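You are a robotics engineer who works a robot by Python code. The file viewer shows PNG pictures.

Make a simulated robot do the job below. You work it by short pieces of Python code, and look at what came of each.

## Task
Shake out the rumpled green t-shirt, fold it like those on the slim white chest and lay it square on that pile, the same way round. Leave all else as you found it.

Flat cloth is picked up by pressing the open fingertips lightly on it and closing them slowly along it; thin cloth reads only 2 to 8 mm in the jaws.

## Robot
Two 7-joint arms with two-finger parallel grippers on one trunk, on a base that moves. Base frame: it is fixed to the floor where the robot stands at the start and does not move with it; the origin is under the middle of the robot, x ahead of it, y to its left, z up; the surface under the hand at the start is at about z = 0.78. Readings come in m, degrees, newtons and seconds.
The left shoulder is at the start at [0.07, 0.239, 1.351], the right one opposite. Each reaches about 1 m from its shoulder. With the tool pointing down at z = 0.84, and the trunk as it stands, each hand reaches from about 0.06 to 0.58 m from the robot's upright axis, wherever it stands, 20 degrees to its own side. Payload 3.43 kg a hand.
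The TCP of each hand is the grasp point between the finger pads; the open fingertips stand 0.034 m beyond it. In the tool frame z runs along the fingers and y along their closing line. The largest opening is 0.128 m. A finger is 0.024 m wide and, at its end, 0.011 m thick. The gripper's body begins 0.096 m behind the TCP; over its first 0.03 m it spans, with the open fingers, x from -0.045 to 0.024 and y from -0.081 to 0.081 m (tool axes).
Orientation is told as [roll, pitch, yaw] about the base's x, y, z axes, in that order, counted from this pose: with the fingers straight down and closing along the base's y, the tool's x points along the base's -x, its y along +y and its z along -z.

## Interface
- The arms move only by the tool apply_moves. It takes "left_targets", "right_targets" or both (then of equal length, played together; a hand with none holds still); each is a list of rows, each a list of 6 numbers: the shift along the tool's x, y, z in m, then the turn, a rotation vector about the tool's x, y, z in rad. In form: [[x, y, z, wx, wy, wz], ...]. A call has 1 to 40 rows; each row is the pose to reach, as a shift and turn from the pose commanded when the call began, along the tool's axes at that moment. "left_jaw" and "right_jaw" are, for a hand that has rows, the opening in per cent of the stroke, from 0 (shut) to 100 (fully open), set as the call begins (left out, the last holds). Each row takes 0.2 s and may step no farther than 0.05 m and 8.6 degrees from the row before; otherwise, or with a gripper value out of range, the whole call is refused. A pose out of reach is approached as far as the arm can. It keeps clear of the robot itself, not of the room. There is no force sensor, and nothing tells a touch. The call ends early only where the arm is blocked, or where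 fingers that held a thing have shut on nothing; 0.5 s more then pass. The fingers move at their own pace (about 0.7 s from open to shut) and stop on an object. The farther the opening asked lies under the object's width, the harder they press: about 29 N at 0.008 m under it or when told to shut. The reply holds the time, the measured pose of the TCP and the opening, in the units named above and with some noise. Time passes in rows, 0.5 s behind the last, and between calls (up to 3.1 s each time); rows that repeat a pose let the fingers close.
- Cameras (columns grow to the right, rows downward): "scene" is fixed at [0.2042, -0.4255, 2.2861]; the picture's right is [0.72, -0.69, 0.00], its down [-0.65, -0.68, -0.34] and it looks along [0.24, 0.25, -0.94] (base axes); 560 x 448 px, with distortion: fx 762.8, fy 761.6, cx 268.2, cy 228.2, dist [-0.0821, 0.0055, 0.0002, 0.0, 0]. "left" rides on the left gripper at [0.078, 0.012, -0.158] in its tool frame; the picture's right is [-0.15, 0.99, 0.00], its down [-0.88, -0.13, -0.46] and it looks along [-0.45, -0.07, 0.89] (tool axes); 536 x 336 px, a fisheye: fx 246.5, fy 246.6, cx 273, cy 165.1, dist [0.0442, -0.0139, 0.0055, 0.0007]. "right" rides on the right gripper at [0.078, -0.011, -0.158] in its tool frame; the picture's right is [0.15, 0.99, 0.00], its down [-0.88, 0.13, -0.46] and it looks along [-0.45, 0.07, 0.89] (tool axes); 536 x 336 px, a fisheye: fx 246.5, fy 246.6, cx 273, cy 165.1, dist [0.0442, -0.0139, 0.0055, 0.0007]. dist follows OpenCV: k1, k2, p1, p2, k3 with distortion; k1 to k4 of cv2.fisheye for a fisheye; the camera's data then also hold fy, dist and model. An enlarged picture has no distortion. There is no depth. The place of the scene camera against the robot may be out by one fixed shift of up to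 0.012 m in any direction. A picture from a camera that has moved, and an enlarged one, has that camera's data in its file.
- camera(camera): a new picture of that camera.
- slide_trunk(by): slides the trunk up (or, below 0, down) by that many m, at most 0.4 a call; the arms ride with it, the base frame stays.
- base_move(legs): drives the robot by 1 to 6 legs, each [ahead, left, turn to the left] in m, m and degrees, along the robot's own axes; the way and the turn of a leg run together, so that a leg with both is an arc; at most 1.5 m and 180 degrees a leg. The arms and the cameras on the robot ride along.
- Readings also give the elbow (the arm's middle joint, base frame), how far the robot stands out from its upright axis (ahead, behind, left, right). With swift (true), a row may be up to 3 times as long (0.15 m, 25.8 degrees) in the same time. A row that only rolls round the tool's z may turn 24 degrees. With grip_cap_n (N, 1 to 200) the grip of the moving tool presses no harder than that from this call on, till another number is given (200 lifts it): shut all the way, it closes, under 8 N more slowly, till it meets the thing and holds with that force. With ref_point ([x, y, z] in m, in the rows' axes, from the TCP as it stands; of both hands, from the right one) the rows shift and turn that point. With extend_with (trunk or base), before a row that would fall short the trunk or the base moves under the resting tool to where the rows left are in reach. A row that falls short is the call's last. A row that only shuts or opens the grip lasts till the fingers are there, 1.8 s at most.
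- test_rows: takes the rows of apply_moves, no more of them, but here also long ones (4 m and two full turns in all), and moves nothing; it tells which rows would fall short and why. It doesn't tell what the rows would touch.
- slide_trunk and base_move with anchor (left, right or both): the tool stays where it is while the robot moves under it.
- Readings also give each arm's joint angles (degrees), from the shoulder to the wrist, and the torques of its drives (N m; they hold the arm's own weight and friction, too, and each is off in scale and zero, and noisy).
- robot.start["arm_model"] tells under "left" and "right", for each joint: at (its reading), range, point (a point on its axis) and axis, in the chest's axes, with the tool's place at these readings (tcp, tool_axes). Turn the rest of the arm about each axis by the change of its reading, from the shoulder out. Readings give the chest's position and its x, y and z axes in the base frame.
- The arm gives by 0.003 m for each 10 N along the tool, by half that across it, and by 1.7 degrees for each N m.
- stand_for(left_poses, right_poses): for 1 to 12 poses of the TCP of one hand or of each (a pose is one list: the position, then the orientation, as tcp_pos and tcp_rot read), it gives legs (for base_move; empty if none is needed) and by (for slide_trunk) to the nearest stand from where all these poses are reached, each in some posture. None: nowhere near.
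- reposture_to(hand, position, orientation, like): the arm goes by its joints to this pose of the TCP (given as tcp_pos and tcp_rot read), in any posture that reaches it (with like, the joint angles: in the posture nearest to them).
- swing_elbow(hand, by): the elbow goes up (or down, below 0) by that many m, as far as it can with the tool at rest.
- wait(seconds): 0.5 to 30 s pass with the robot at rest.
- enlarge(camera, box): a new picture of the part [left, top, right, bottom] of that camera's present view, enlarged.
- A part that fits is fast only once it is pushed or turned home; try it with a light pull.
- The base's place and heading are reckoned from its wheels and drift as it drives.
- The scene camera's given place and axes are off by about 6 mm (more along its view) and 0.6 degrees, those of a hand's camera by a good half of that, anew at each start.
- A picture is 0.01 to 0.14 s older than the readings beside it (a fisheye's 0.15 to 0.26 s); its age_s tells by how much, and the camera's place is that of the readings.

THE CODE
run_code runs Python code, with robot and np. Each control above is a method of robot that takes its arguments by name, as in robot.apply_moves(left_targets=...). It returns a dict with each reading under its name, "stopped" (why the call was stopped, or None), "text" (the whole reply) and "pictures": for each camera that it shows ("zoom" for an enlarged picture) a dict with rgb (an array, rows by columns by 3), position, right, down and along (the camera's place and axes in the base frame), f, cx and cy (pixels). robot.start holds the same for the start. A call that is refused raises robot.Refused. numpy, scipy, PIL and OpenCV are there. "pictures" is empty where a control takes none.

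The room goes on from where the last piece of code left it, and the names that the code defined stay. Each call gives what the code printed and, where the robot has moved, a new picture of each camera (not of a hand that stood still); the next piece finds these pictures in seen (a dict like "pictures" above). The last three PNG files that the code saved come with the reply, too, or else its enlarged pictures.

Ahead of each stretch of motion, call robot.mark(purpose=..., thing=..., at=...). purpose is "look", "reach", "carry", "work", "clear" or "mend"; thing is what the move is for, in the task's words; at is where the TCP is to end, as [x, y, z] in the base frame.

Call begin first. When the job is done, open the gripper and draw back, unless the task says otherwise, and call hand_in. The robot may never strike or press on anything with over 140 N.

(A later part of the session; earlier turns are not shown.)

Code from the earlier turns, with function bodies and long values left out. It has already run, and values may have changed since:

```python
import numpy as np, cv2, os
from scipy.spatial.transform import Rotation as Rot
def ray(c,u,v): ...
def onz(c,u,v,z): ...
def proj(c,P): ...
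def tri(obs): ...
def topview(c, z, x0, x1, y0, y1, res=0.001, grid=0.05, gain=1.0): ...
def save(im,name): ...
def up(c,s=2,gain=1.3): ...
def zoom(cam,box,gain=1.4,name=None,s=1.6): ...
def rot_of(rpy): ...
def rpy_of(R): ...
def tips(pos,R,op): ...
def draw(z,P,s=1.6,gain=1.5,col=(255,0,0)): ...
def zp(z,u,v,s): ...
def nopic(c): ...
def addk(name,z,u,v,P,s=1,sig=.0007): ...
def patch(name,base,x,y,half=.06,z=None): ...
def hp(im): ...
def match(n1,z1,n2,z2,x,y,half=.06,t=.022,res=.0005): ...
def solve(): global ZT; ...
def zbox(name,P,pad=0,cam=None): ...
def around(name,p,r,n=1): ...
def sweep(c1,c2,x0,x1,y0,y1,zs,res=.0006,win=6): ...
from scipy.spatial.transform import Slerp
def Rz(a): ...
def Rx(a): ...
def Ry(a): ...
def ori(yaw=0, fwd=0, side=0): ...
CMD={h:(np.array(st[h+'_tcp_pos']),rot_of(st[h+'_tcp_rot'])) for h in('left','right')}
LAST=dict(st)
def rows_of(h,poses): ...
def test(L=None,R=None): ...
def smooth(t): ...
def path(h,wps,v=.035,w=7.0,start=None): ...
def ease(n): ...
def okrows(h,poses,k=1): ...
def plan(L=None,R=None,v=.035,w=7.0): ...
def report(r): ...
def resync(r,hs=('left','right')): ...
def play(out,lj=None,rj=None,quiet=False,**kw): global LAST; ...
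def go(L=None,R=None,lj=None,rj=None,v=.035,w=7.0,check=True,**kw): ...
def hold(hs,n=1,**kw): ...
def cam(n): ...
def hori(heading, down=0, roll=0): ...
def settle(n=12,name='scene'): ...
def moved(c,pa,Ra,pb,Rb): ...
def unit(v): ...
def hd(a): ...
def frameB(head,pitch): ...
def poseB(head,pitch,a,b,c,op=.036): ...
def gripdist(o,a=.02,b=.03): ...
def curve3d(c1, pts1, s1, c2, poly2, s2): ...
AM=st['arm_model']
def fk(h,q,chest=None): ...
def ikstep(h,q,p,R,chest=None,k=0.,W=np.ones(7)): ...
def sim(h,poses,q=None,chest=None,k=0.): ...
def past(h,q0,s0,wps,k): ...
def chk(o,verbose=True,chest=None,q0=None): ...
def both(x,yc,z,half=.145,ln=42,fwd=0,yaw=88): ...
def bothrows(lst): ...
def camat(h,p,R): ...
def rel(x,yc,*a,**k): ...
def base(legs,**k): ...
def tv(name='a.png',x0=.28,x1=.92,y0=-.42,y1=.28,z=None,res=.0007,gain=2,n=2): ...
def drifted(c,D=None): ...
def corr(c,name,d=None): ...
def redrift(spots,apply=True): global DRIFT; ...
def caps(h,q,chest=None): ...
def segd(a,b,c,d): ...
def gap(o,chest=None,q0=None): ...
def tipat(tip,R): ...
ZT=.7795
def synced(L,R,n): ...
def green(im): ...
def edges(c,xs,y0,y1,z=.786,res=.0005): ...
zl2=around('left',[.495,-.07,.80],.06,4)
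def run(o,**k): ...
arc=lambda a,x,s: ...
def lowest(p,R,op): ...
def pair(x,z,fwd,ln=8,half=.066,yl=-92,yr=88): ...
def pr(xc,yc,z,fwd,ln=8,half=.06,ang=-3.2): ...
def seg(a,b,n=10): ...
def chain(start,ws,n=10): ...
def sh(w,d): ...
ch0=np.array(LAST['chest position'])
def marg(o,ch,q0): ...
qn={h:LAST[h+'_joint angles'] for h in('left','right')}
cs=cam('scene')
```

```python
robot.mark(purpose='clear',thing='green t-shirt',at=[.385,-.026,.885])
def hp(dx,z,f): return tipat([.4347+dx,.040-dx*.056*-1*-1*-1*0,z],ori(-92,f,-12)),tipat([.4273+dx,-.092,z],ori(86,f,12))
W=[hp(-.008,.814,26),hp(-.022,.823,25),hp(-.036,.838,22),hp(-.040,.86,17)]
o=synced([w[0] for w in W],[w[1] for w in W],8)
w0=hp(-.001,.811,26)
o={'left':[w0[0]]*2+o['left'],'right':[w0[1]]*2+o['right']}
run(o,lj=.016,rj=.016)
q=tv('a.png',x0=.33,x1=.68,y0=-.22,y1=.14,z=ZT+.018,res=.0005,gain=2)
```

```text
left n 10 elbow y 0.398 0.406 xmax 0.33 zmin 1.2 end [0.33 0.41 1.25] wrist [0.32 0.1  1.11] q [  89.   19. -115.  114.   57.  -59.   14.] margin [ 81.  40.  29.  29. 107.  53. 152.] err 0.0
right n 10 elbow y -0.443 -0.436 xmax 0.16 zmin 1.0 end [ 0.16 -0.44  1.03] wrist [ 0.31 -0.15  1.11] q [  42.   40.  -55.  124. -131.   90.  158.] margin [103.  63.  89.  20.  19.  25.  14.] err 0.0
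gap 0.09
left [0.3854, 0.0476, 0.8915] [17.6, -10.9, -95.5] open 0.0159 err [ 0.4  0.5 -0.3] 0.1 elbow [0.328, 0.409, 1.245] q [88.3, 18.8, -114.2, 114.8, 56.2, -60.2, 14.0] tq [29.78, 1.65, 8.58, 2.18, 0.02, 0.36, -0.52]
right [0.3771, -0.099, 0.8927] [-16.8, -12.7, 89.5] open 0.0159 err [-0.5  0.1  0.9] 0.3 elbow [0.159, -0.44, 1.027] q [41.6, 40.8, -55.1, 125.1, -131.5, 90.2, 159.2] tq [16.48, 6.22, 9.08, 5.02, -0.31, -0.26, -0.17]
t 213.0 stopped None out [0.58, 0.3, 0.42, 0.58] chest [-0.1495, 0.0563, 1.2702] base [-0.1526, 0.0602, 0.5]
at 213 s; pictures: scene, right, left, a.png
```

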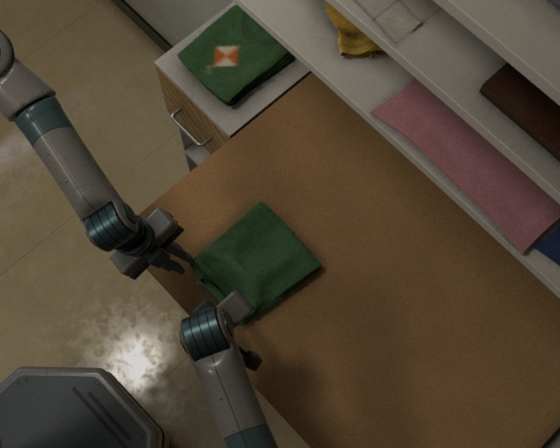

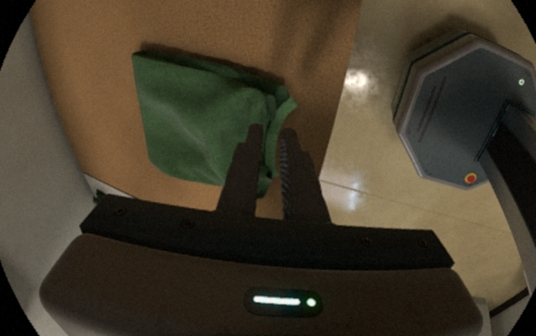

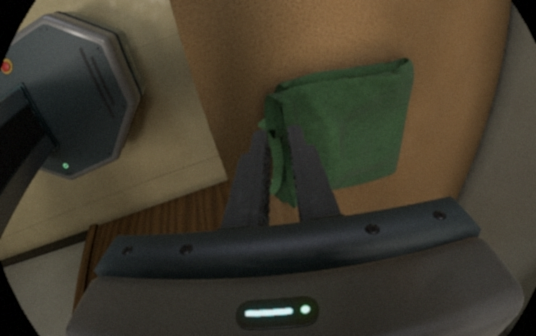

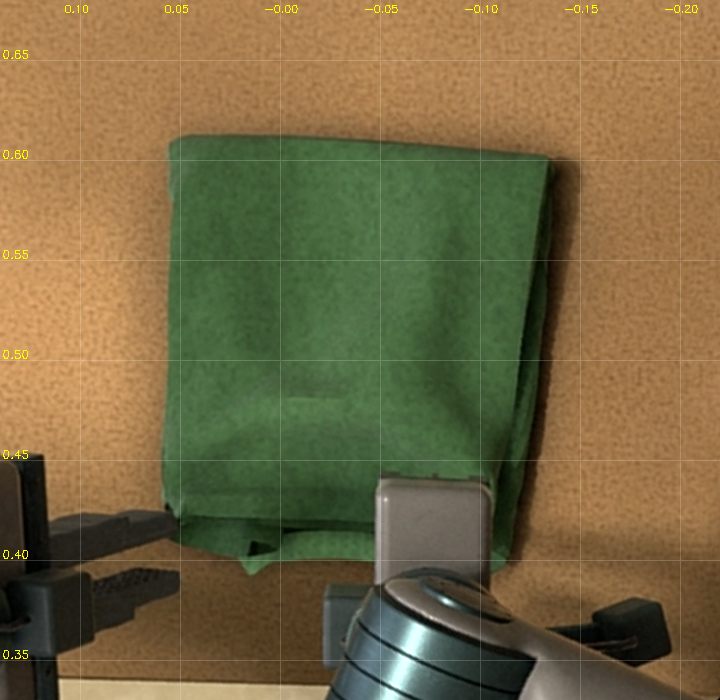

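```python
zl=around('left',[.50,-.02,.79],.135,3);zr=around('right',[.50,-.06,.79],.135,3)
save(up(zl,1.8,2.0),'l.png');save(up(zr,1.8,2.4),'r.png')
zs=around('scene',[.50,-.04,.79],.15,3);save(up(zs,1.7,2.0),'s.png')
print(zl['rgb'].shape,zr['rgb'].shape,zs['rgb'].shape)
```

```text
(536, 536, 3) (536, 536, 3) (445, 560, 3)
at 213 s; pictures: l.png, r.png, s.png
```

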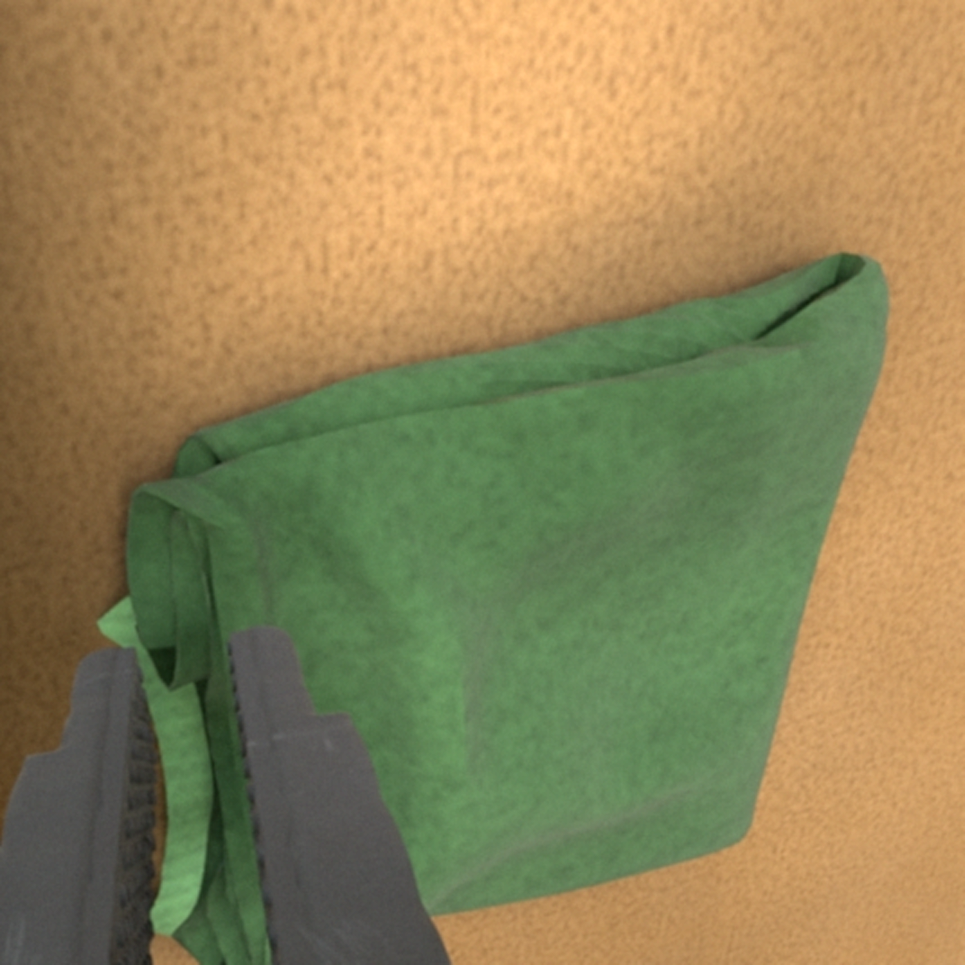

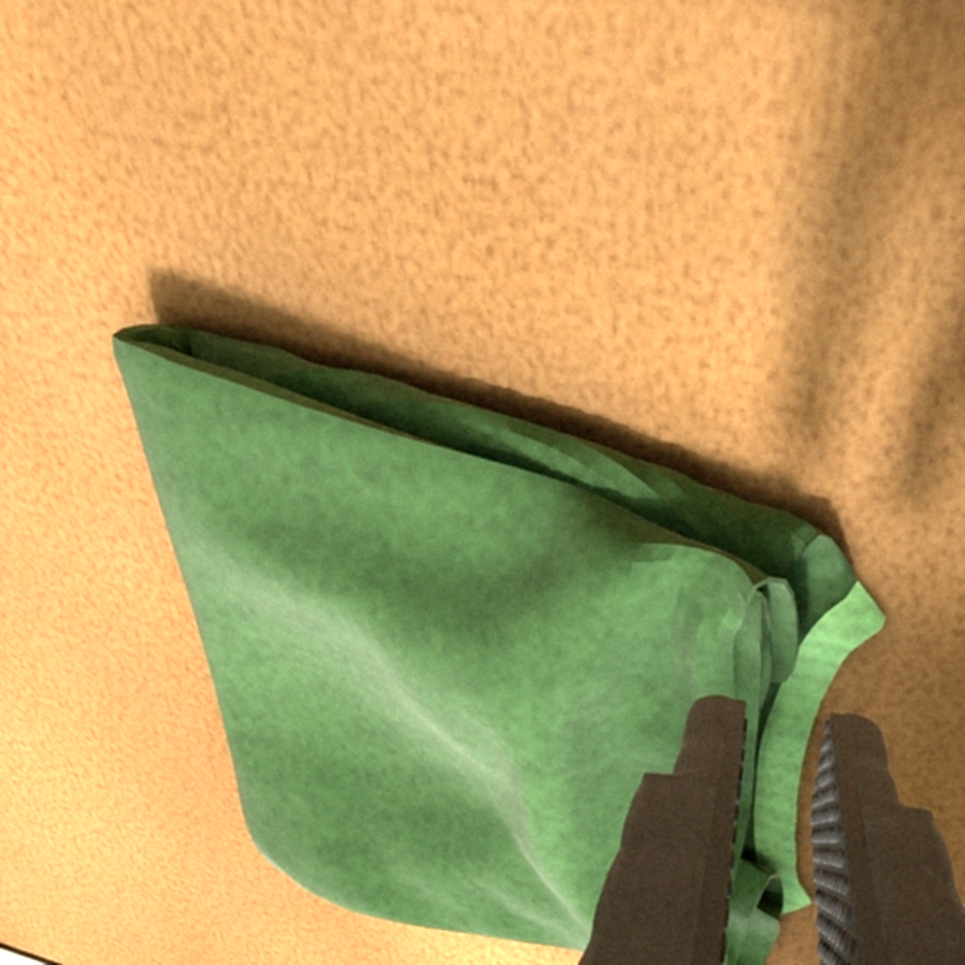

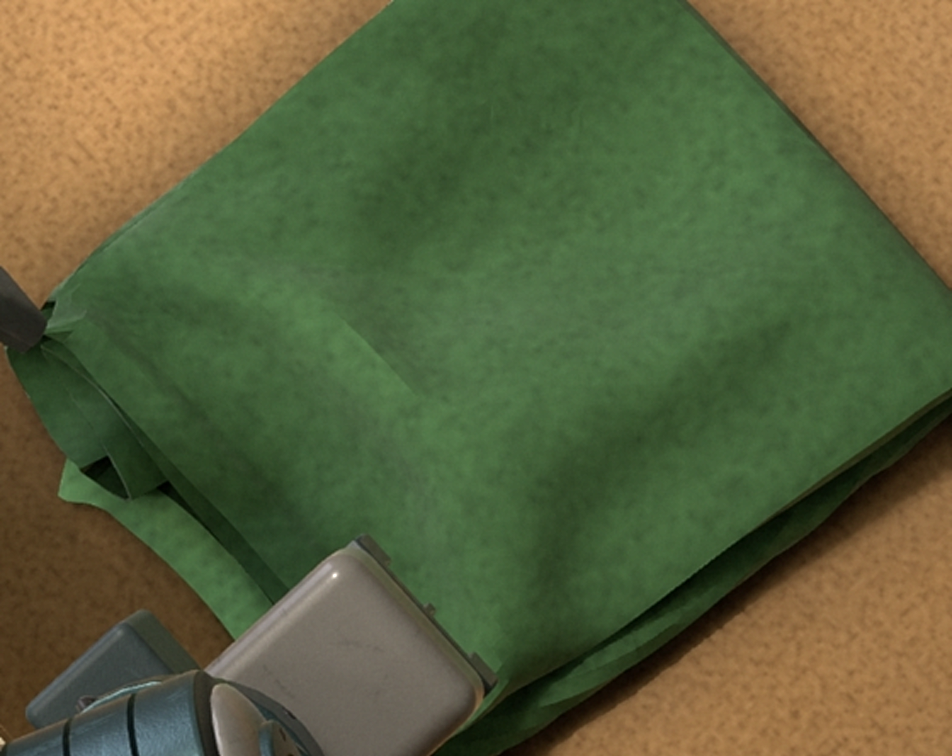

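```python
print('flap corner',tri([zp(zl,172,688,1.8),zp(zs,130,498,1.7)]))
print('collar tip L',tri([zp(zl,98,625,1.8),zp(zs,59,497,1.7),zp(zr,809,905,1.8)]))
print('collar tip R',tri([zp(zl,152,918,1.8),zp(zr,886,622,1.8)]))
# top view sweeps to find heights
ims=[]
for z in(.785,.80):
    a=topview(zl,z,.36,.66,-.18,.10,.0006,.05,2.0);b=topview(zr,z,.36,.66,-.18,.10,.0006,.05,2.4)
    ims.append(np.hstack([a,b]))
save(np.vstack(ims),'a.png')
```

```text
flap corner (array([0.4071, 0.0016, 0.7951]), array([0.0008, 0.0008]))
collar tip L (array([0.3949, 0.0185, 0.7814]), array([0.0007, 0.0005, 0.0005]))
collar tip R (array([ 0.386 , -0.0881,  0.7795]), array([0.0034, 0.0034]))
at 213 s; pictures: a.png
```

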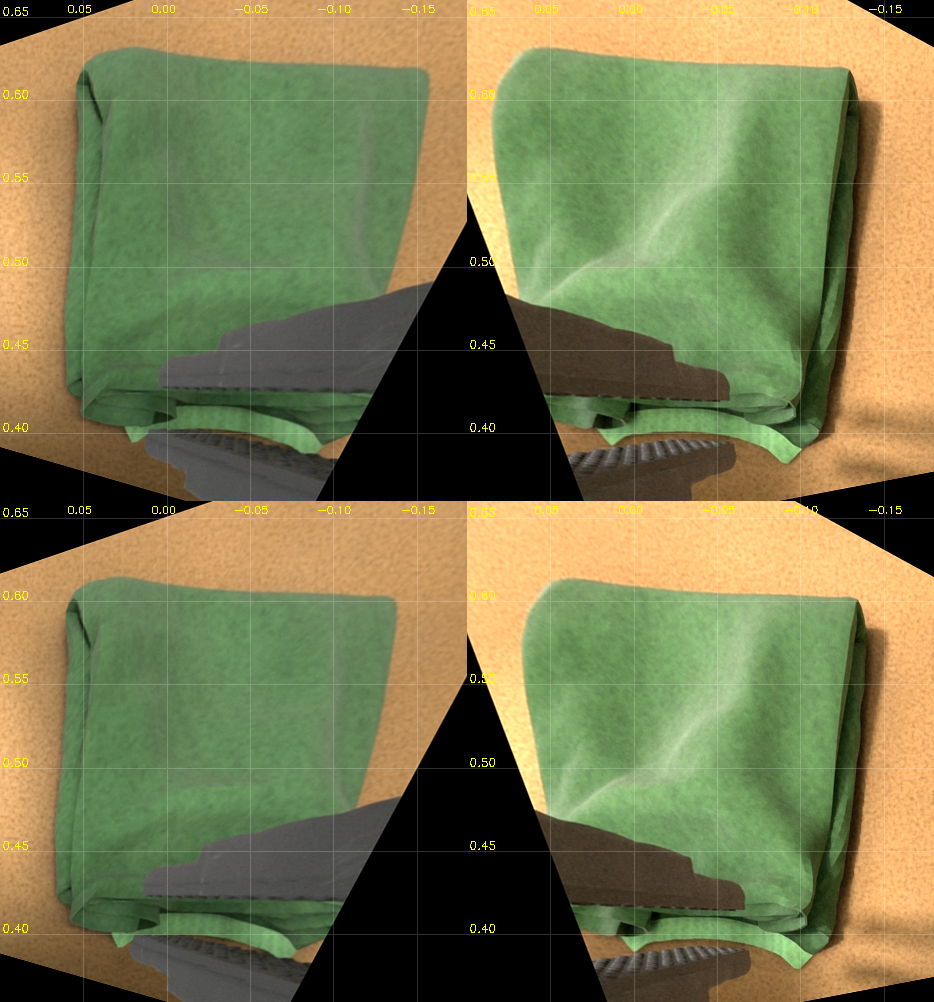

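```python
robot.mark(purpose='reach',thing='green t-shirt',at=[.606,-.04,.817])
base([[.11,0,0]])
w1=pr(.56,-.039,.856,-2,11);w2=pr(.602,-.039,.828,-11,11)
o=plan([w1[0],w2[0]],[w1[1],w2[1]],v=.025,w=5)
run(o,lj=.046,rj=.046)
zl=around('left',[.60,.01,.79],.07,3);zr=around('right',[.59,-.09,.79],.07,3)
save(up(zl,1.6,2.0),'l.png');save(up(zr,1.6,2.4),'r.png')
```

```text
left [0.4972, 0.0471, 0.8922] [17.7, -10.9, -95.6] open 0.0159 err [0. 0. 0.] 0.0 elbow [0.441, 0.409, 1.245] q [88.3, 18.7, -114.2, 114.9, 56.2, -60.2, 14.0] tq [28.99, 1.38, 8.77, 1.64, -0.09, 0.35, -0.48]
right [0.4888, -0.0988, 0.8927] [-16.8, -12.7, 89.5] open 0.0159 err [0. 0. 0.] 0.0 elbow [0.271, -0.439, 1.027] q [41.5, 40.8, -55.1, 125.2, -131.5, 90.2, 159.2] tq [16.85, 5.19, 8.74, 4.6, -0.3, -0.37, -0.21]
t 215.0 stopped None out [0.58, 0.3, 0.42, 0.58] chest [-0.0375, 0.0569, 1.2702] base [-0.0429, 0.0568, 0.4]
left n 7 elbow y 0.312 0.402 xmax 0.45 zmin 1.2 end [0.45 0.31 1.2 ] wrist [0.66 0.07 1.09] q [  82.    6. -107.   60.  108.  -69.  -43.] margin [ 81.  29.  33.  33.  56.  46. 129.] err 0.0
right n 7 elbow y -0.434 -0.343 xmax 0.37 zmin 1.03 end [ 0.37 -0.34  1.06] wrist [ 0.65 -0.15  1.09] q [  56.   26.  -56.   76. -108.   98.  135.] margin [109.  49.  91.  23.  36.  17.  15.] err 0.0
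gap 0.07
left [0.6124, 0.0269, 0.8609] [-11.4, -10.8, -91.2] open 0.0459 err [ 0.3 -0.1  0.1] 0.3 elbow [0.449, 0.318, 1.196] q [81.1, 6.6, -104.7, 61.9, 105.6, -70.4, -41.3] tq [33.82, 0.15, 7.0, 1.16, 0.39, 0.32, -0.44]
right [0.6044, -0.1062, 0.8608] [11.3, -10.9, 84.8] open 0.0459 err [-0.2 -0.5  0. ] 0.2 elbow [0.366, -0.346, 1.06] q [55.2, 26.5, -55.3, 78.0, -108.4, 98.5, 136.1] tq [25.22, 2.57, 9.07, 4.92, 0.12, -0.03, -0.09]
t 217.0 stopped None out [0.76, 0.3, 0.34, 0.5] chest [-0.0358, 0.0568, 1.2702] base [-0.0429, 0.0568, 0.4]
at 217 s; pictures: scene, right, left, l.png, r.png
```

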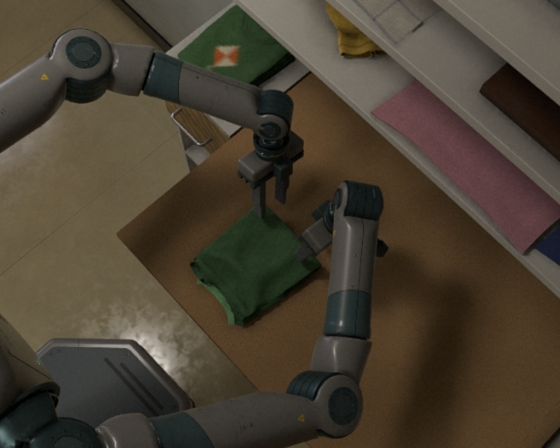

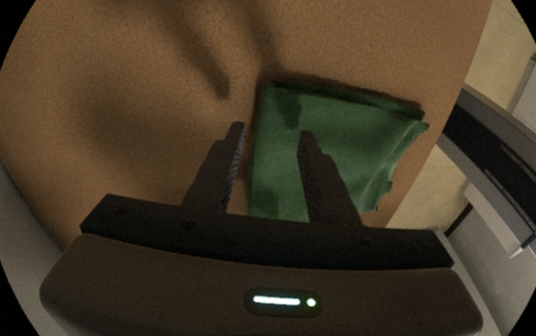

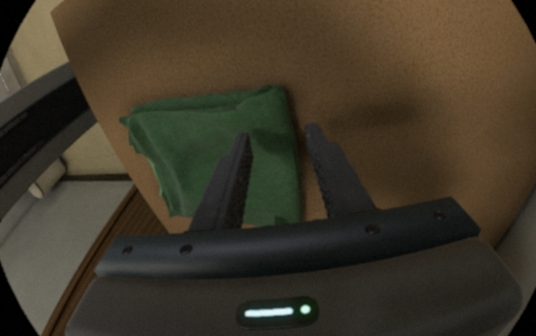

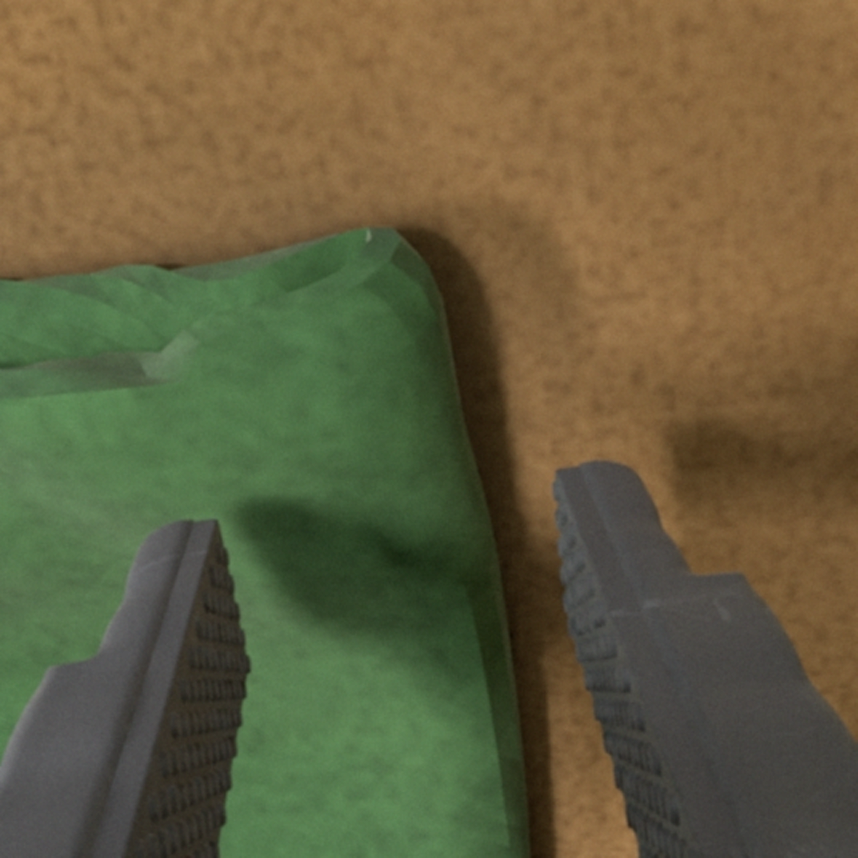

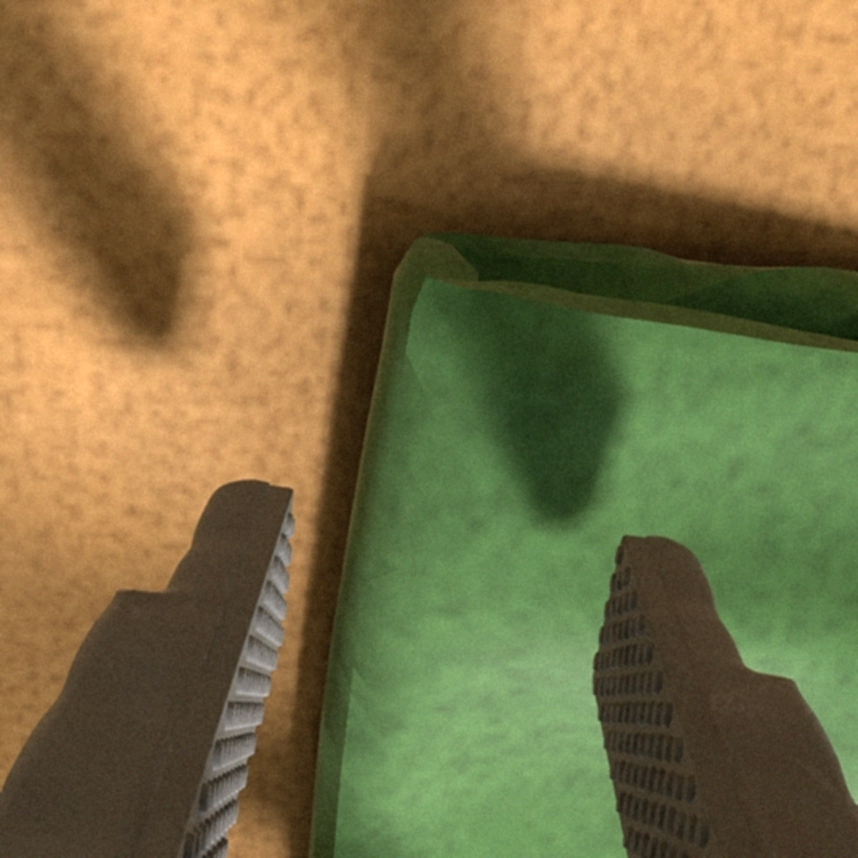

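```python
redrift([(.66,.07,'left'),(.58,.12,'left'),(.48,.12,'left'),(.56,-.2,'right'),(.46,-.2,'right'),(.66,-.12,'right')])
zl2=around('left',[.53,0.,.79],.13,3);zr2=around('right',[.53,-.07,.79],.13,3)
a=topview(zl2,.792,.37,.67,-.17,.11,.0005,.02,2.2);b=topview(zr2,.792,.37,.67,-.17,.11,.0005,.02,2.4)
save(np.hstack([a,b]),'a.png')
print(zl['position'],zr['position'])
for (u,v) in[(440,295),(465,430),(495,550),(515,700),(527,850),(385,230)]: print('L',onz(*zp(zl,u,v,1.6),.791).round(4))
for (u,v) in[(393,280),(372,410),(345,580),(325,700),(313,850),(430,236)]: print('R',onz(*zp(zr,u,v,1.6),.791).round(4))
```

```text
0.66 0.07 left fail hp() missing 2 required positional arguments: 'z' 
0.58 0.12 left fail hp() missing 2 required positional arguments: 'z' 
0.48 0.12 left fail hp() missing 2 required positional arguments: 'z' 
0.56 -0.2 right fail hp() missing 2 required positional arguments: 'z' 
0.46 -0.2 right fail hp() missing 2 required positional arguments: 'z' 
0.66 -0.12 right fail hp() missing 2 required positional arguments: 'z' 
Traceback (most recent call last):
  File "code98", line 1, in <module>
    redrift([(.66,.07,'left'),(.58,.12,'left'),(.48,.12,'left'),(.56,-.2,'right'),(.46,-.2,'right'),(.66,-.12,'right')])
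    ~~~~~~~^^^^^^^^^^^^^^^^^^^^^^^^^^^^^^^^^^^^^^^^^^^^^^^^^^^^^^^^^^^^^^^^^^^^^^^^^^^^^^^^^^^^^^^^^^^^^^^^^^^^^^^^^^^^^
  File "code50", line 22, in redrift
    s=least_squares(res,DRIFT,loss='soft_l1');print('drift',s.x.round(4),'res',s.fun.round(1))
  File "code50", line 21, in res
    return np.r_[np.concatenate([(onz(drifted(_corr0(a[1],'scene'),D),a[2],a[3],ZT)-onz(_corr0(b[1],b[0]),b[2],b[3],ZT))[:2] for a,b in M])/.001,(D[2]-DRIFT[2])/.5]
                 ~~~~~~~~~~~~~~^^^^^^^^^^^^^^^^^^^^^^^^^^^^^^^^^^^^^^^^^^^^^^^^^^^^^^^^^^^^^^^^^^^^^^^^^^^^^^^^^^^^^^^^^^^^^^^^^^^^^^^^^^^^
ValueError: need at least one array to concatenate
at 217 s; pictures: 768_zoom.png, 769_zoom.png, 770_zoom.png
```

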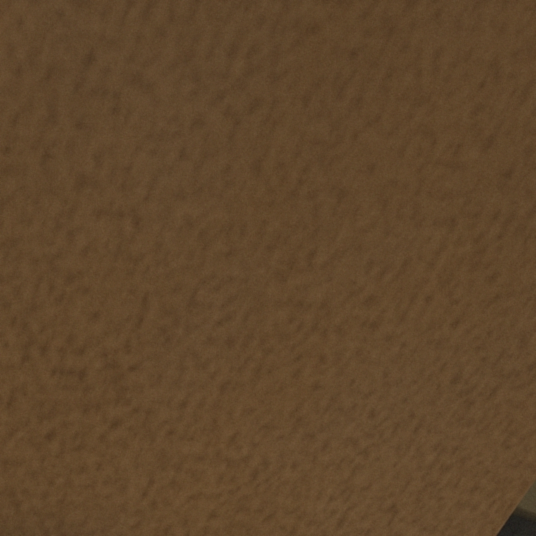

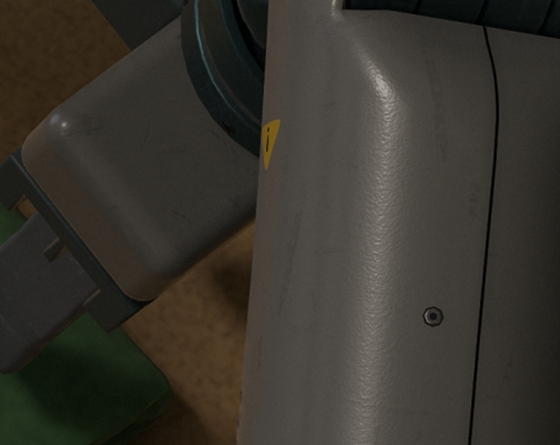

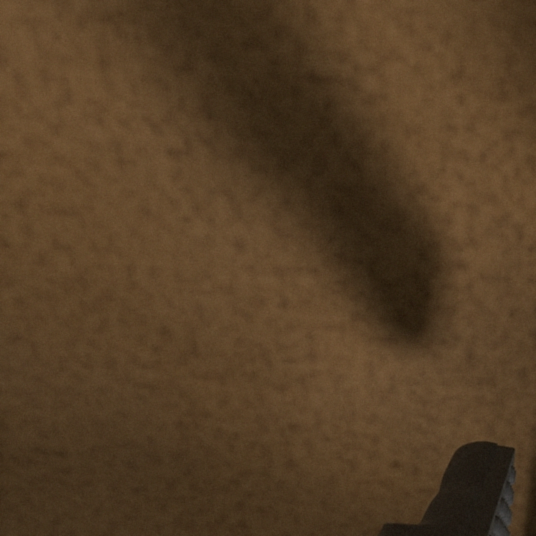

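```python
def hp(im):
    g=np.log(im.astype(np.float32).mean(2)+10)
    return cv2.GaussianBlur(g,(0,0),1.5)-cv2.GaussianBlur(g,(0,0),7)
M=redrift([(.66,.02,'left'),(.58,.12,'left'),(.48,.12,'left'),(.52,-.19,'right'),(.44,-.19,'right'),(.72,-.30,'right')])
zl2=around('left',[.53,0.,.79],.13,3);zr2=around('right',[.53,-.07,.79],.13,3)
a=topview(zl2,.792,.37,.67,-.17,.11,.0005,.02,2.2);b=topview(zr2,.792,.37,.67,-.17,.11,.0005,.02,2.4)
save(np.hstack([a,b]),'a.png')
print(zl['position'],zr['position'])
for (u,v) in[(440,295),(465,430),(495,550),(515,700),(527,850),(385,230)]: print('L',onz(*zp(zl,u,v,1.6),.791).round(4))
for (u,v) in[(393,280),(372,410),(345,580),(325,700),(313,850),(430,236)]: print('R',onz(*zp(zr,u,v,1.6),.791).round(4))
```

```text
0.66 0.02 left 0.27 [0.5 2.  0. ]
0.58 0.12 left 0.89 [1.  0.5 0. ]
0.48 0.12 left 0.9 [ 2.5 -0.5  0. ]
0.52 -0.19 right 0.92 [1. 0. 0.]
0.44 -0.19 right 0.94 [ 2.  -0.5  0. ]
0.72 -0.3 right fail -42 is not a number from 0 to 336
drift [ 0.0033  0.0055 -0.1379] res [ 0.5 -0.6 -1.   0.4  0.6 -0.1 -0.4  0.3  0. ]
[0.65317341 0.12882588 0.9953586 ] [ 0.63589396 -0.21156791  0.99793576]
L [0.6129 0.0457 0.791 ]
L [0.613 0.023 0.791]
L [6.144e-01 1.000e-04 7.910e-01]
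L [ 0.6132 -0.0323  0.791 ]
L [ 0.6102 -0.0704  0.791 ]
L [0.6066 0.0566 0.791 ]
R [ 0.603  -0.1297  0.791 ]
R [ 0.605  -0.1085  0.791 ]
R [ 0.608  -0.0765  0.791 ]
R [ 0.6106 -0.0503  0.791 ]
R [ 0.6118 -0.0124  0.791 ]
R [ 0.5979 -0.1365  0.791 ]
at 217 s; pictures: a.png
```

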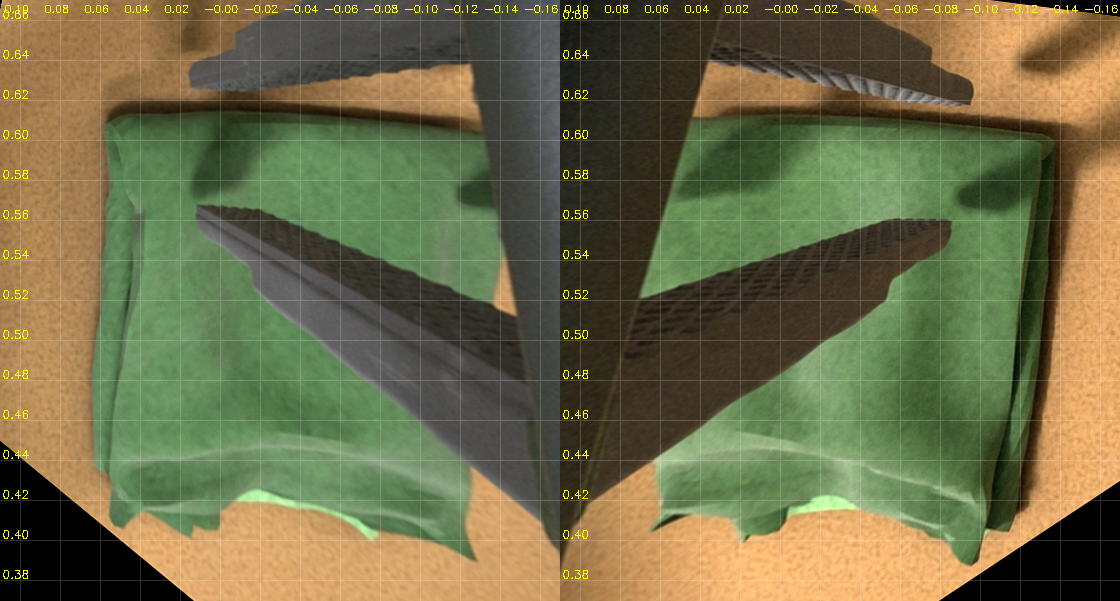

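```python
w=pr(.601,-.040,.79,-11,8)
lo=min(lowest(*w[0],.038));zt=.79+(.7788-lo);print(zt,lowest(*pr(.601,-.040,zt,-11,8)[0],.038),lowest(*pr(.601,-.040,zt,-11,8)[1],.038))
w1=pr(.602,-.040,.803,-11,8.5);w2=pr(.601,-.040,zt,-11,8)
o=synced([w1[0],w2[0]],[w1[1],w2[1]],6)
run(o,lj=.038,rj=.038)
zl=around('left',[.60,.02,.79],.055,3);zr=around('right',[.595,-.10,.79],.055,3)
save(np.hstack([up(zl,1.3,2.4),up(zr,1.3,2.4)]),'a.png')
```

```text
0.7861636630505817 (np.float64(0.7881496407734507), np.float64(0.7788)) (np.float64(0.7788), np.float64(0.7881496407734507))
left n 6 elbow y 0.289 0.311 xmax 0.45 zmin 1.17 end [0.45 0.29 1.17] wrist [0.66 0.05 1.05] q [  78.    3. -107.   55.  104.  -70.  -43.] margin [ 90.  26.  40.  53.  59.  44. 129.] err 0.0
right n 6 elbow y -0.341 -0.329 xmax 0.37 zmin 1.05 end [ 0.37 -0.33  1.05] wrist [ 0.65 -0.14  1.05] q [  54.   24.  -58.   73. -112.   96.  133.] margin [115.  47.  89.  68.  52.  17.  37.] err 0.0
gap 0.06
left [0.6115, 0.0243, 0.8201] [-11.2, -8.2, -91.6] open 0.0381 err [0.5 0.  0.9] 0.4 elbow [0.445, 0.294, 1.174] q [78.2, 3.3, -107.1, 56.4, 104.3, -69.6, -43.1] tq [32.28, 0.87, 6.4, 0.91, 0.25, 0.32, -0.46]
right [0.6043, -0.1048, 0.8204] [11.3, -7.9, 85.2] open 0.0377 err [0.5 0.2 1.2] 0.2 elbow [0.365, -0.332, 1.05] q [54.1, 24.5, -58.1, 73.9, -111.8, 96.2, 134.4] tq [23.88, 1.17, 8.21, 4.6, 0.0, -0.04, -0.11]
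t 218.7 stopped None out [0.76, 0.3, 0.32, 0.48] chest [-0.0364, 0.0568, 1.271] base [-0.0429, 0.0568, 0.4]
at 219 s; pictures: scene, right, left, a.png
```

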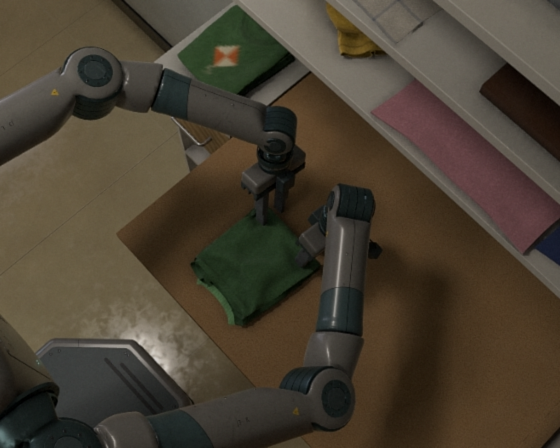

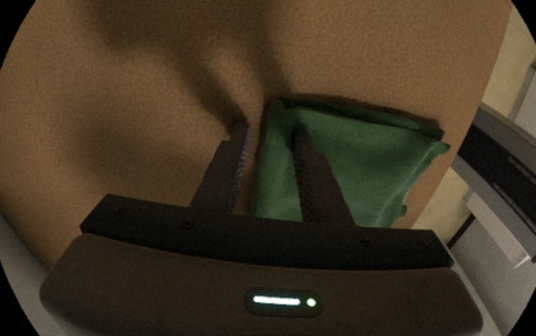

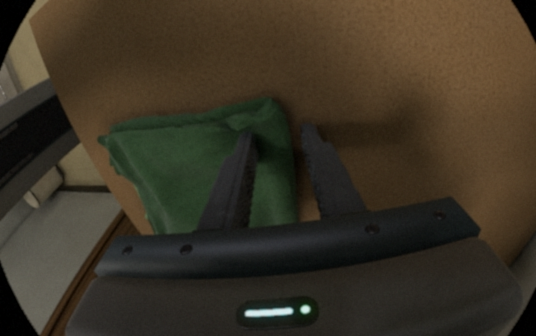

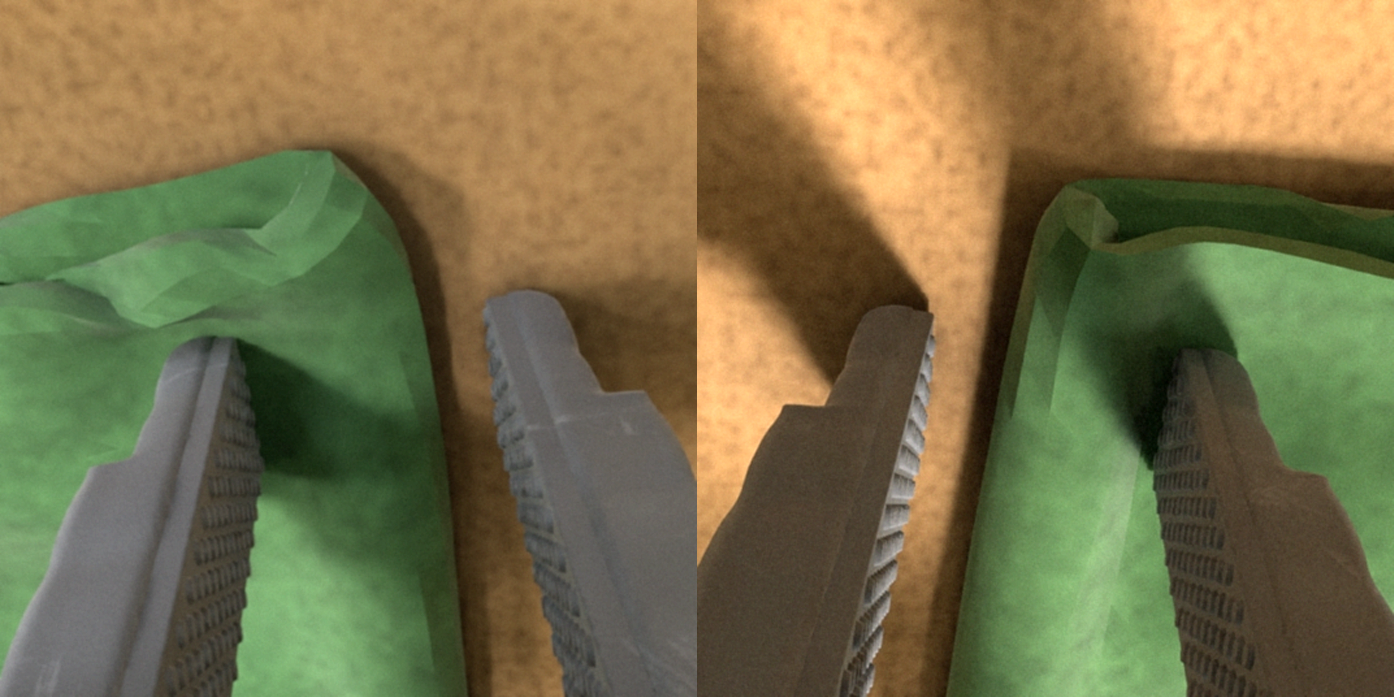

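```python
robot.mark(purpose='work',thing='green t-shirt',at=[.595,-.04,.82])
o={'left':[],'right':[]}
for s in np.linspace(0,1,8)[1:].tolist()+[1]:
    w=pr(.601-.0145*s,-.040+.0008*s,zt+.001*s,-11,8);o['left'].append(w[0]);o['right'].append(w[1])
play(o,lj=0,rj=0,grip_cap_n=7)
zl=around('left',[.59,.02,.79],.06,3);zr=around('right',[.585,-.10,.79],.06,3)
save(np.hstack([up(zl,1.3,2.4),up(zr,1.3,2.4)]),'a.png')
zs=around('scene',[.53,-.04,.79],.13,3);save(up(zs,1.7,2.0),'s.png')
```

```text
left [0.5976, 0.0247, 0.8217] [-11.2, -7.8, -91.7] open 0.0133 err [ 1.1 -0.4  1.5] 0.1 elbow [0.446, 0.304, 1.178] q [78.7, 4.7, -107.4, 61.0, 103.1, -68.9, -39.7] tq [30.75, 0.11, 5.6, 1.43, 0.43, -0.18, -0.52]
right [0.5904, -0.104, 0.8212] [11.1, -7.7, 85.1] open 0.0122 err [1.1 0.2 1. ] 0.2 elbow [0.358, -0.341, 1.046] q [53.0, 25.8, -58.1, 77.9, -111.8, 96.5, 136.9] tq [21.83, 2.97, 7.54, 4.67, 0.09, 0.29, -0.12]
t 220.7 stopped None out [0.75, 0.3, 0.33, 0.49] chest [-0.0364, 0.0569, 1.271] base [-0.0429, 0.0568, 0.4]
at 221 s; pictures: scene, right, left, a.png, s.png
```

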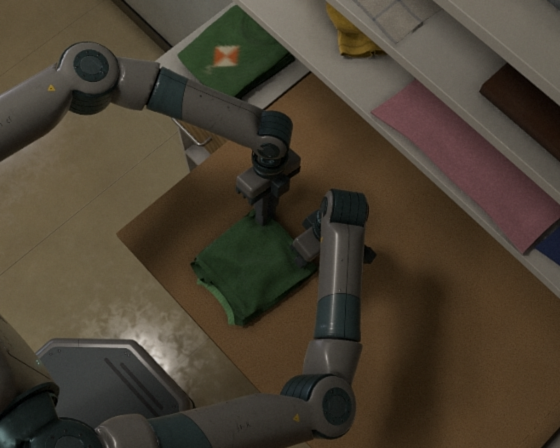

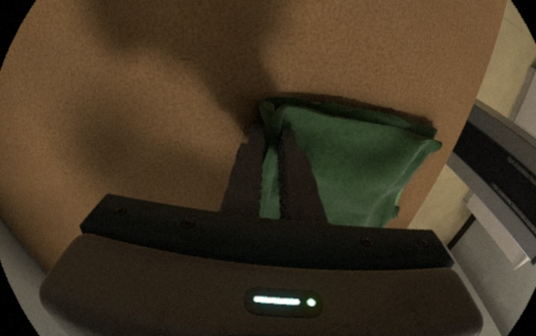

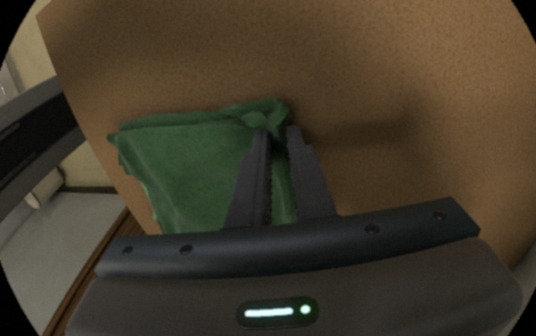

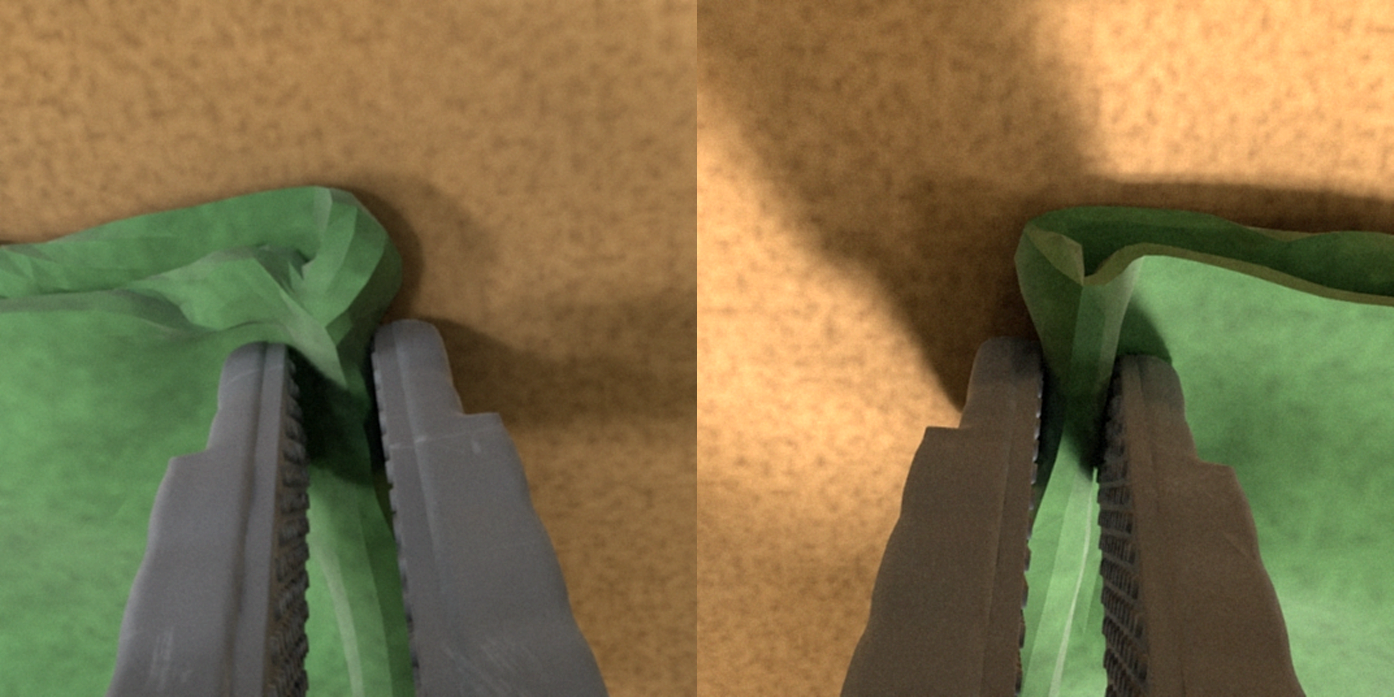

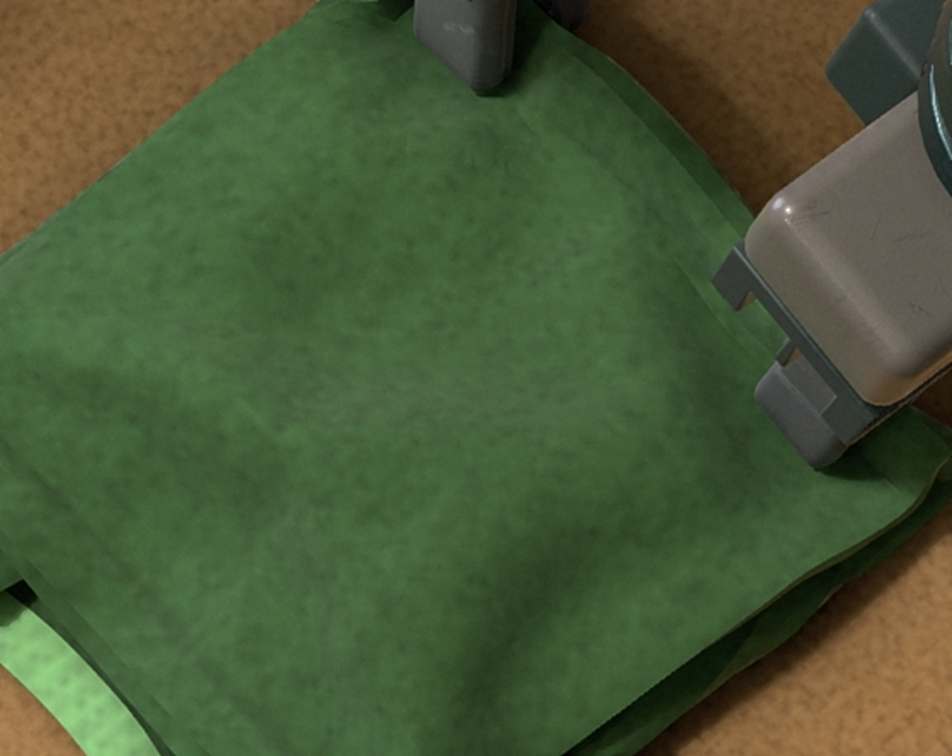

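```python
robot.mark(purpose='carry',thing='green t-shirt',at=[.705,.35,.865])
x0_,y0_=.5865,-.0392
w=pr(x0_,y0_,zt+.002,-11,8)
r=play({'left':[w[0]]*2,'right':[w[1]]*2},lj=0,rj=0,grip_cap_n=20,quiet=True);print(r['left_opening'],r['right_opening'])
assert min(r['left_opening'],r['right_opening'])>.005
W=[pr(.583,y0_,.815,-6,8),pr(.585,y0_,.875,8,8.5),pr(.615,y0_,.95,25,9),pr(.67,y0_,1.02,40,10),pr(.72,y0_,1.055,48,10)]
o=synced([w[0] for w in W],[w[1] for w in W],17)
run(o)
zs=around('scene',[.70,-.04,.95],.15,2);save(up(zs,1.6,2.0),'s.png')
```

```text
0.0089 0.0078
left n 17 elbow y 0.305 0.387 xmax 0.45 zmin 1.18 end [0.44 0.38 1.35] wrist [0.53 0.08 1.23] q [ 102.   16. -113.  100.   45.  -57.    8.] margin [ 68.  28.  34.  40.  61.  47. 133.] err 0.0
right n 17 elbow y -0.414 -0.342 xmax 0.36 zmin 1.05 end [ 0.36 -0.41  1.11] wrist [ 0.52 -0.14  1.23] q [  60.   35.  -55.  111. -146.   82.  148.] margin [110.  49.  89.  28.  18.  19.  20.] err 0.0
gap 0.06
left [0.6992, 0.0276, 1.0774] [48.3, -6.8, -100.7] open 0.0059 err [ 0.4 -0.4 -0. ] 0.2 elbow [0.439, 0.386, 1.352] q [102.8, 15.6, -112.9, 100.5, 45.4, -56.9, 8.9] tq [31.86, 2.41, 9.38, -0.67, -0.58, 0.15, -0.5]
right [0.692, -0.104, 1.0768] [-48.3, -6.6, 94.1] open 0.0067 err [ 0.5 -0.4 -0.6] 0.2 elbow [0.357, -0.405, 1.107] q [60.3, 35.3, -54.3, 112.4, -146.3, 83.5, 148.5] tq [22.94, 2.38, 9.81, 2.98, -0.94, -0.57, -0.13]
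t 225.3 stopped None out [0.78, 0.3, 0.4, 0.55] chest [-0.0361, 0.0568, 1.271] base [-0.0429, 0.0568, 0.4]
at 226 s; pictures: scene, right, left, s.png
```

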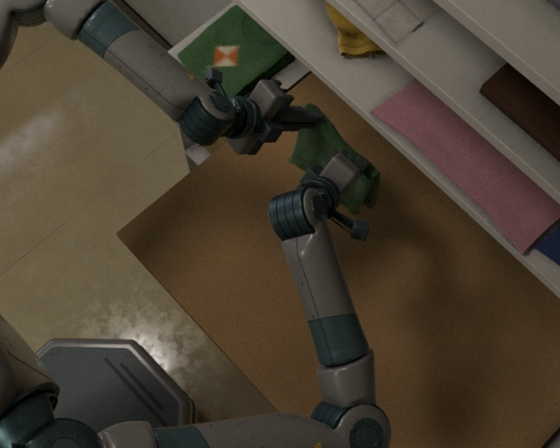

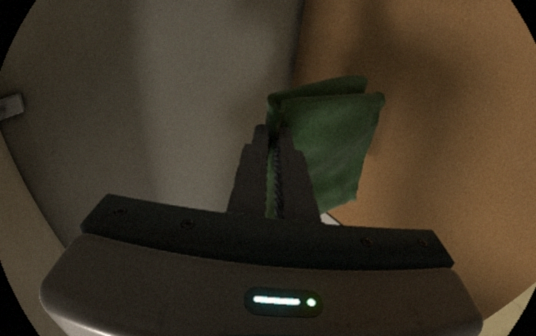

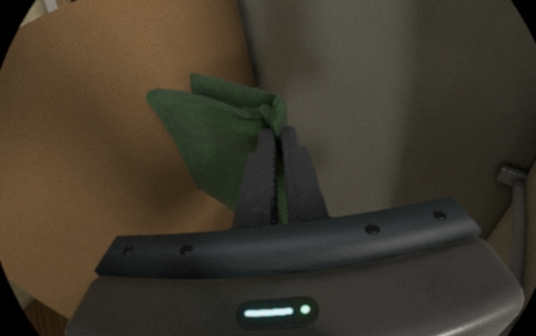

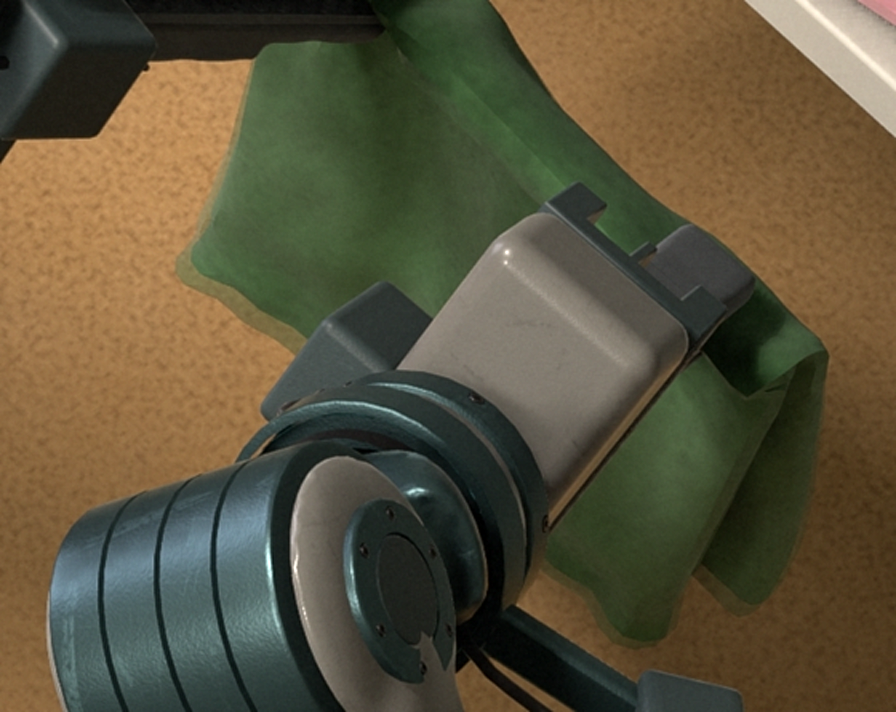

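```python
zl=around('left',[.72,0.0,.95],.125,1);zr=around('right',[.72,-.08,.95],.125,1)
save(up(zl,1.7,2.8),'l.png');save(up(zr,1.7,3.2),'r.png')
zs=around('scene',[.71,-.04,.96],.15,1);save(up(zs,1.7,2.0),'s.png')
```

```text
at 227 s; pictures: l.png, r.png, s.png
```

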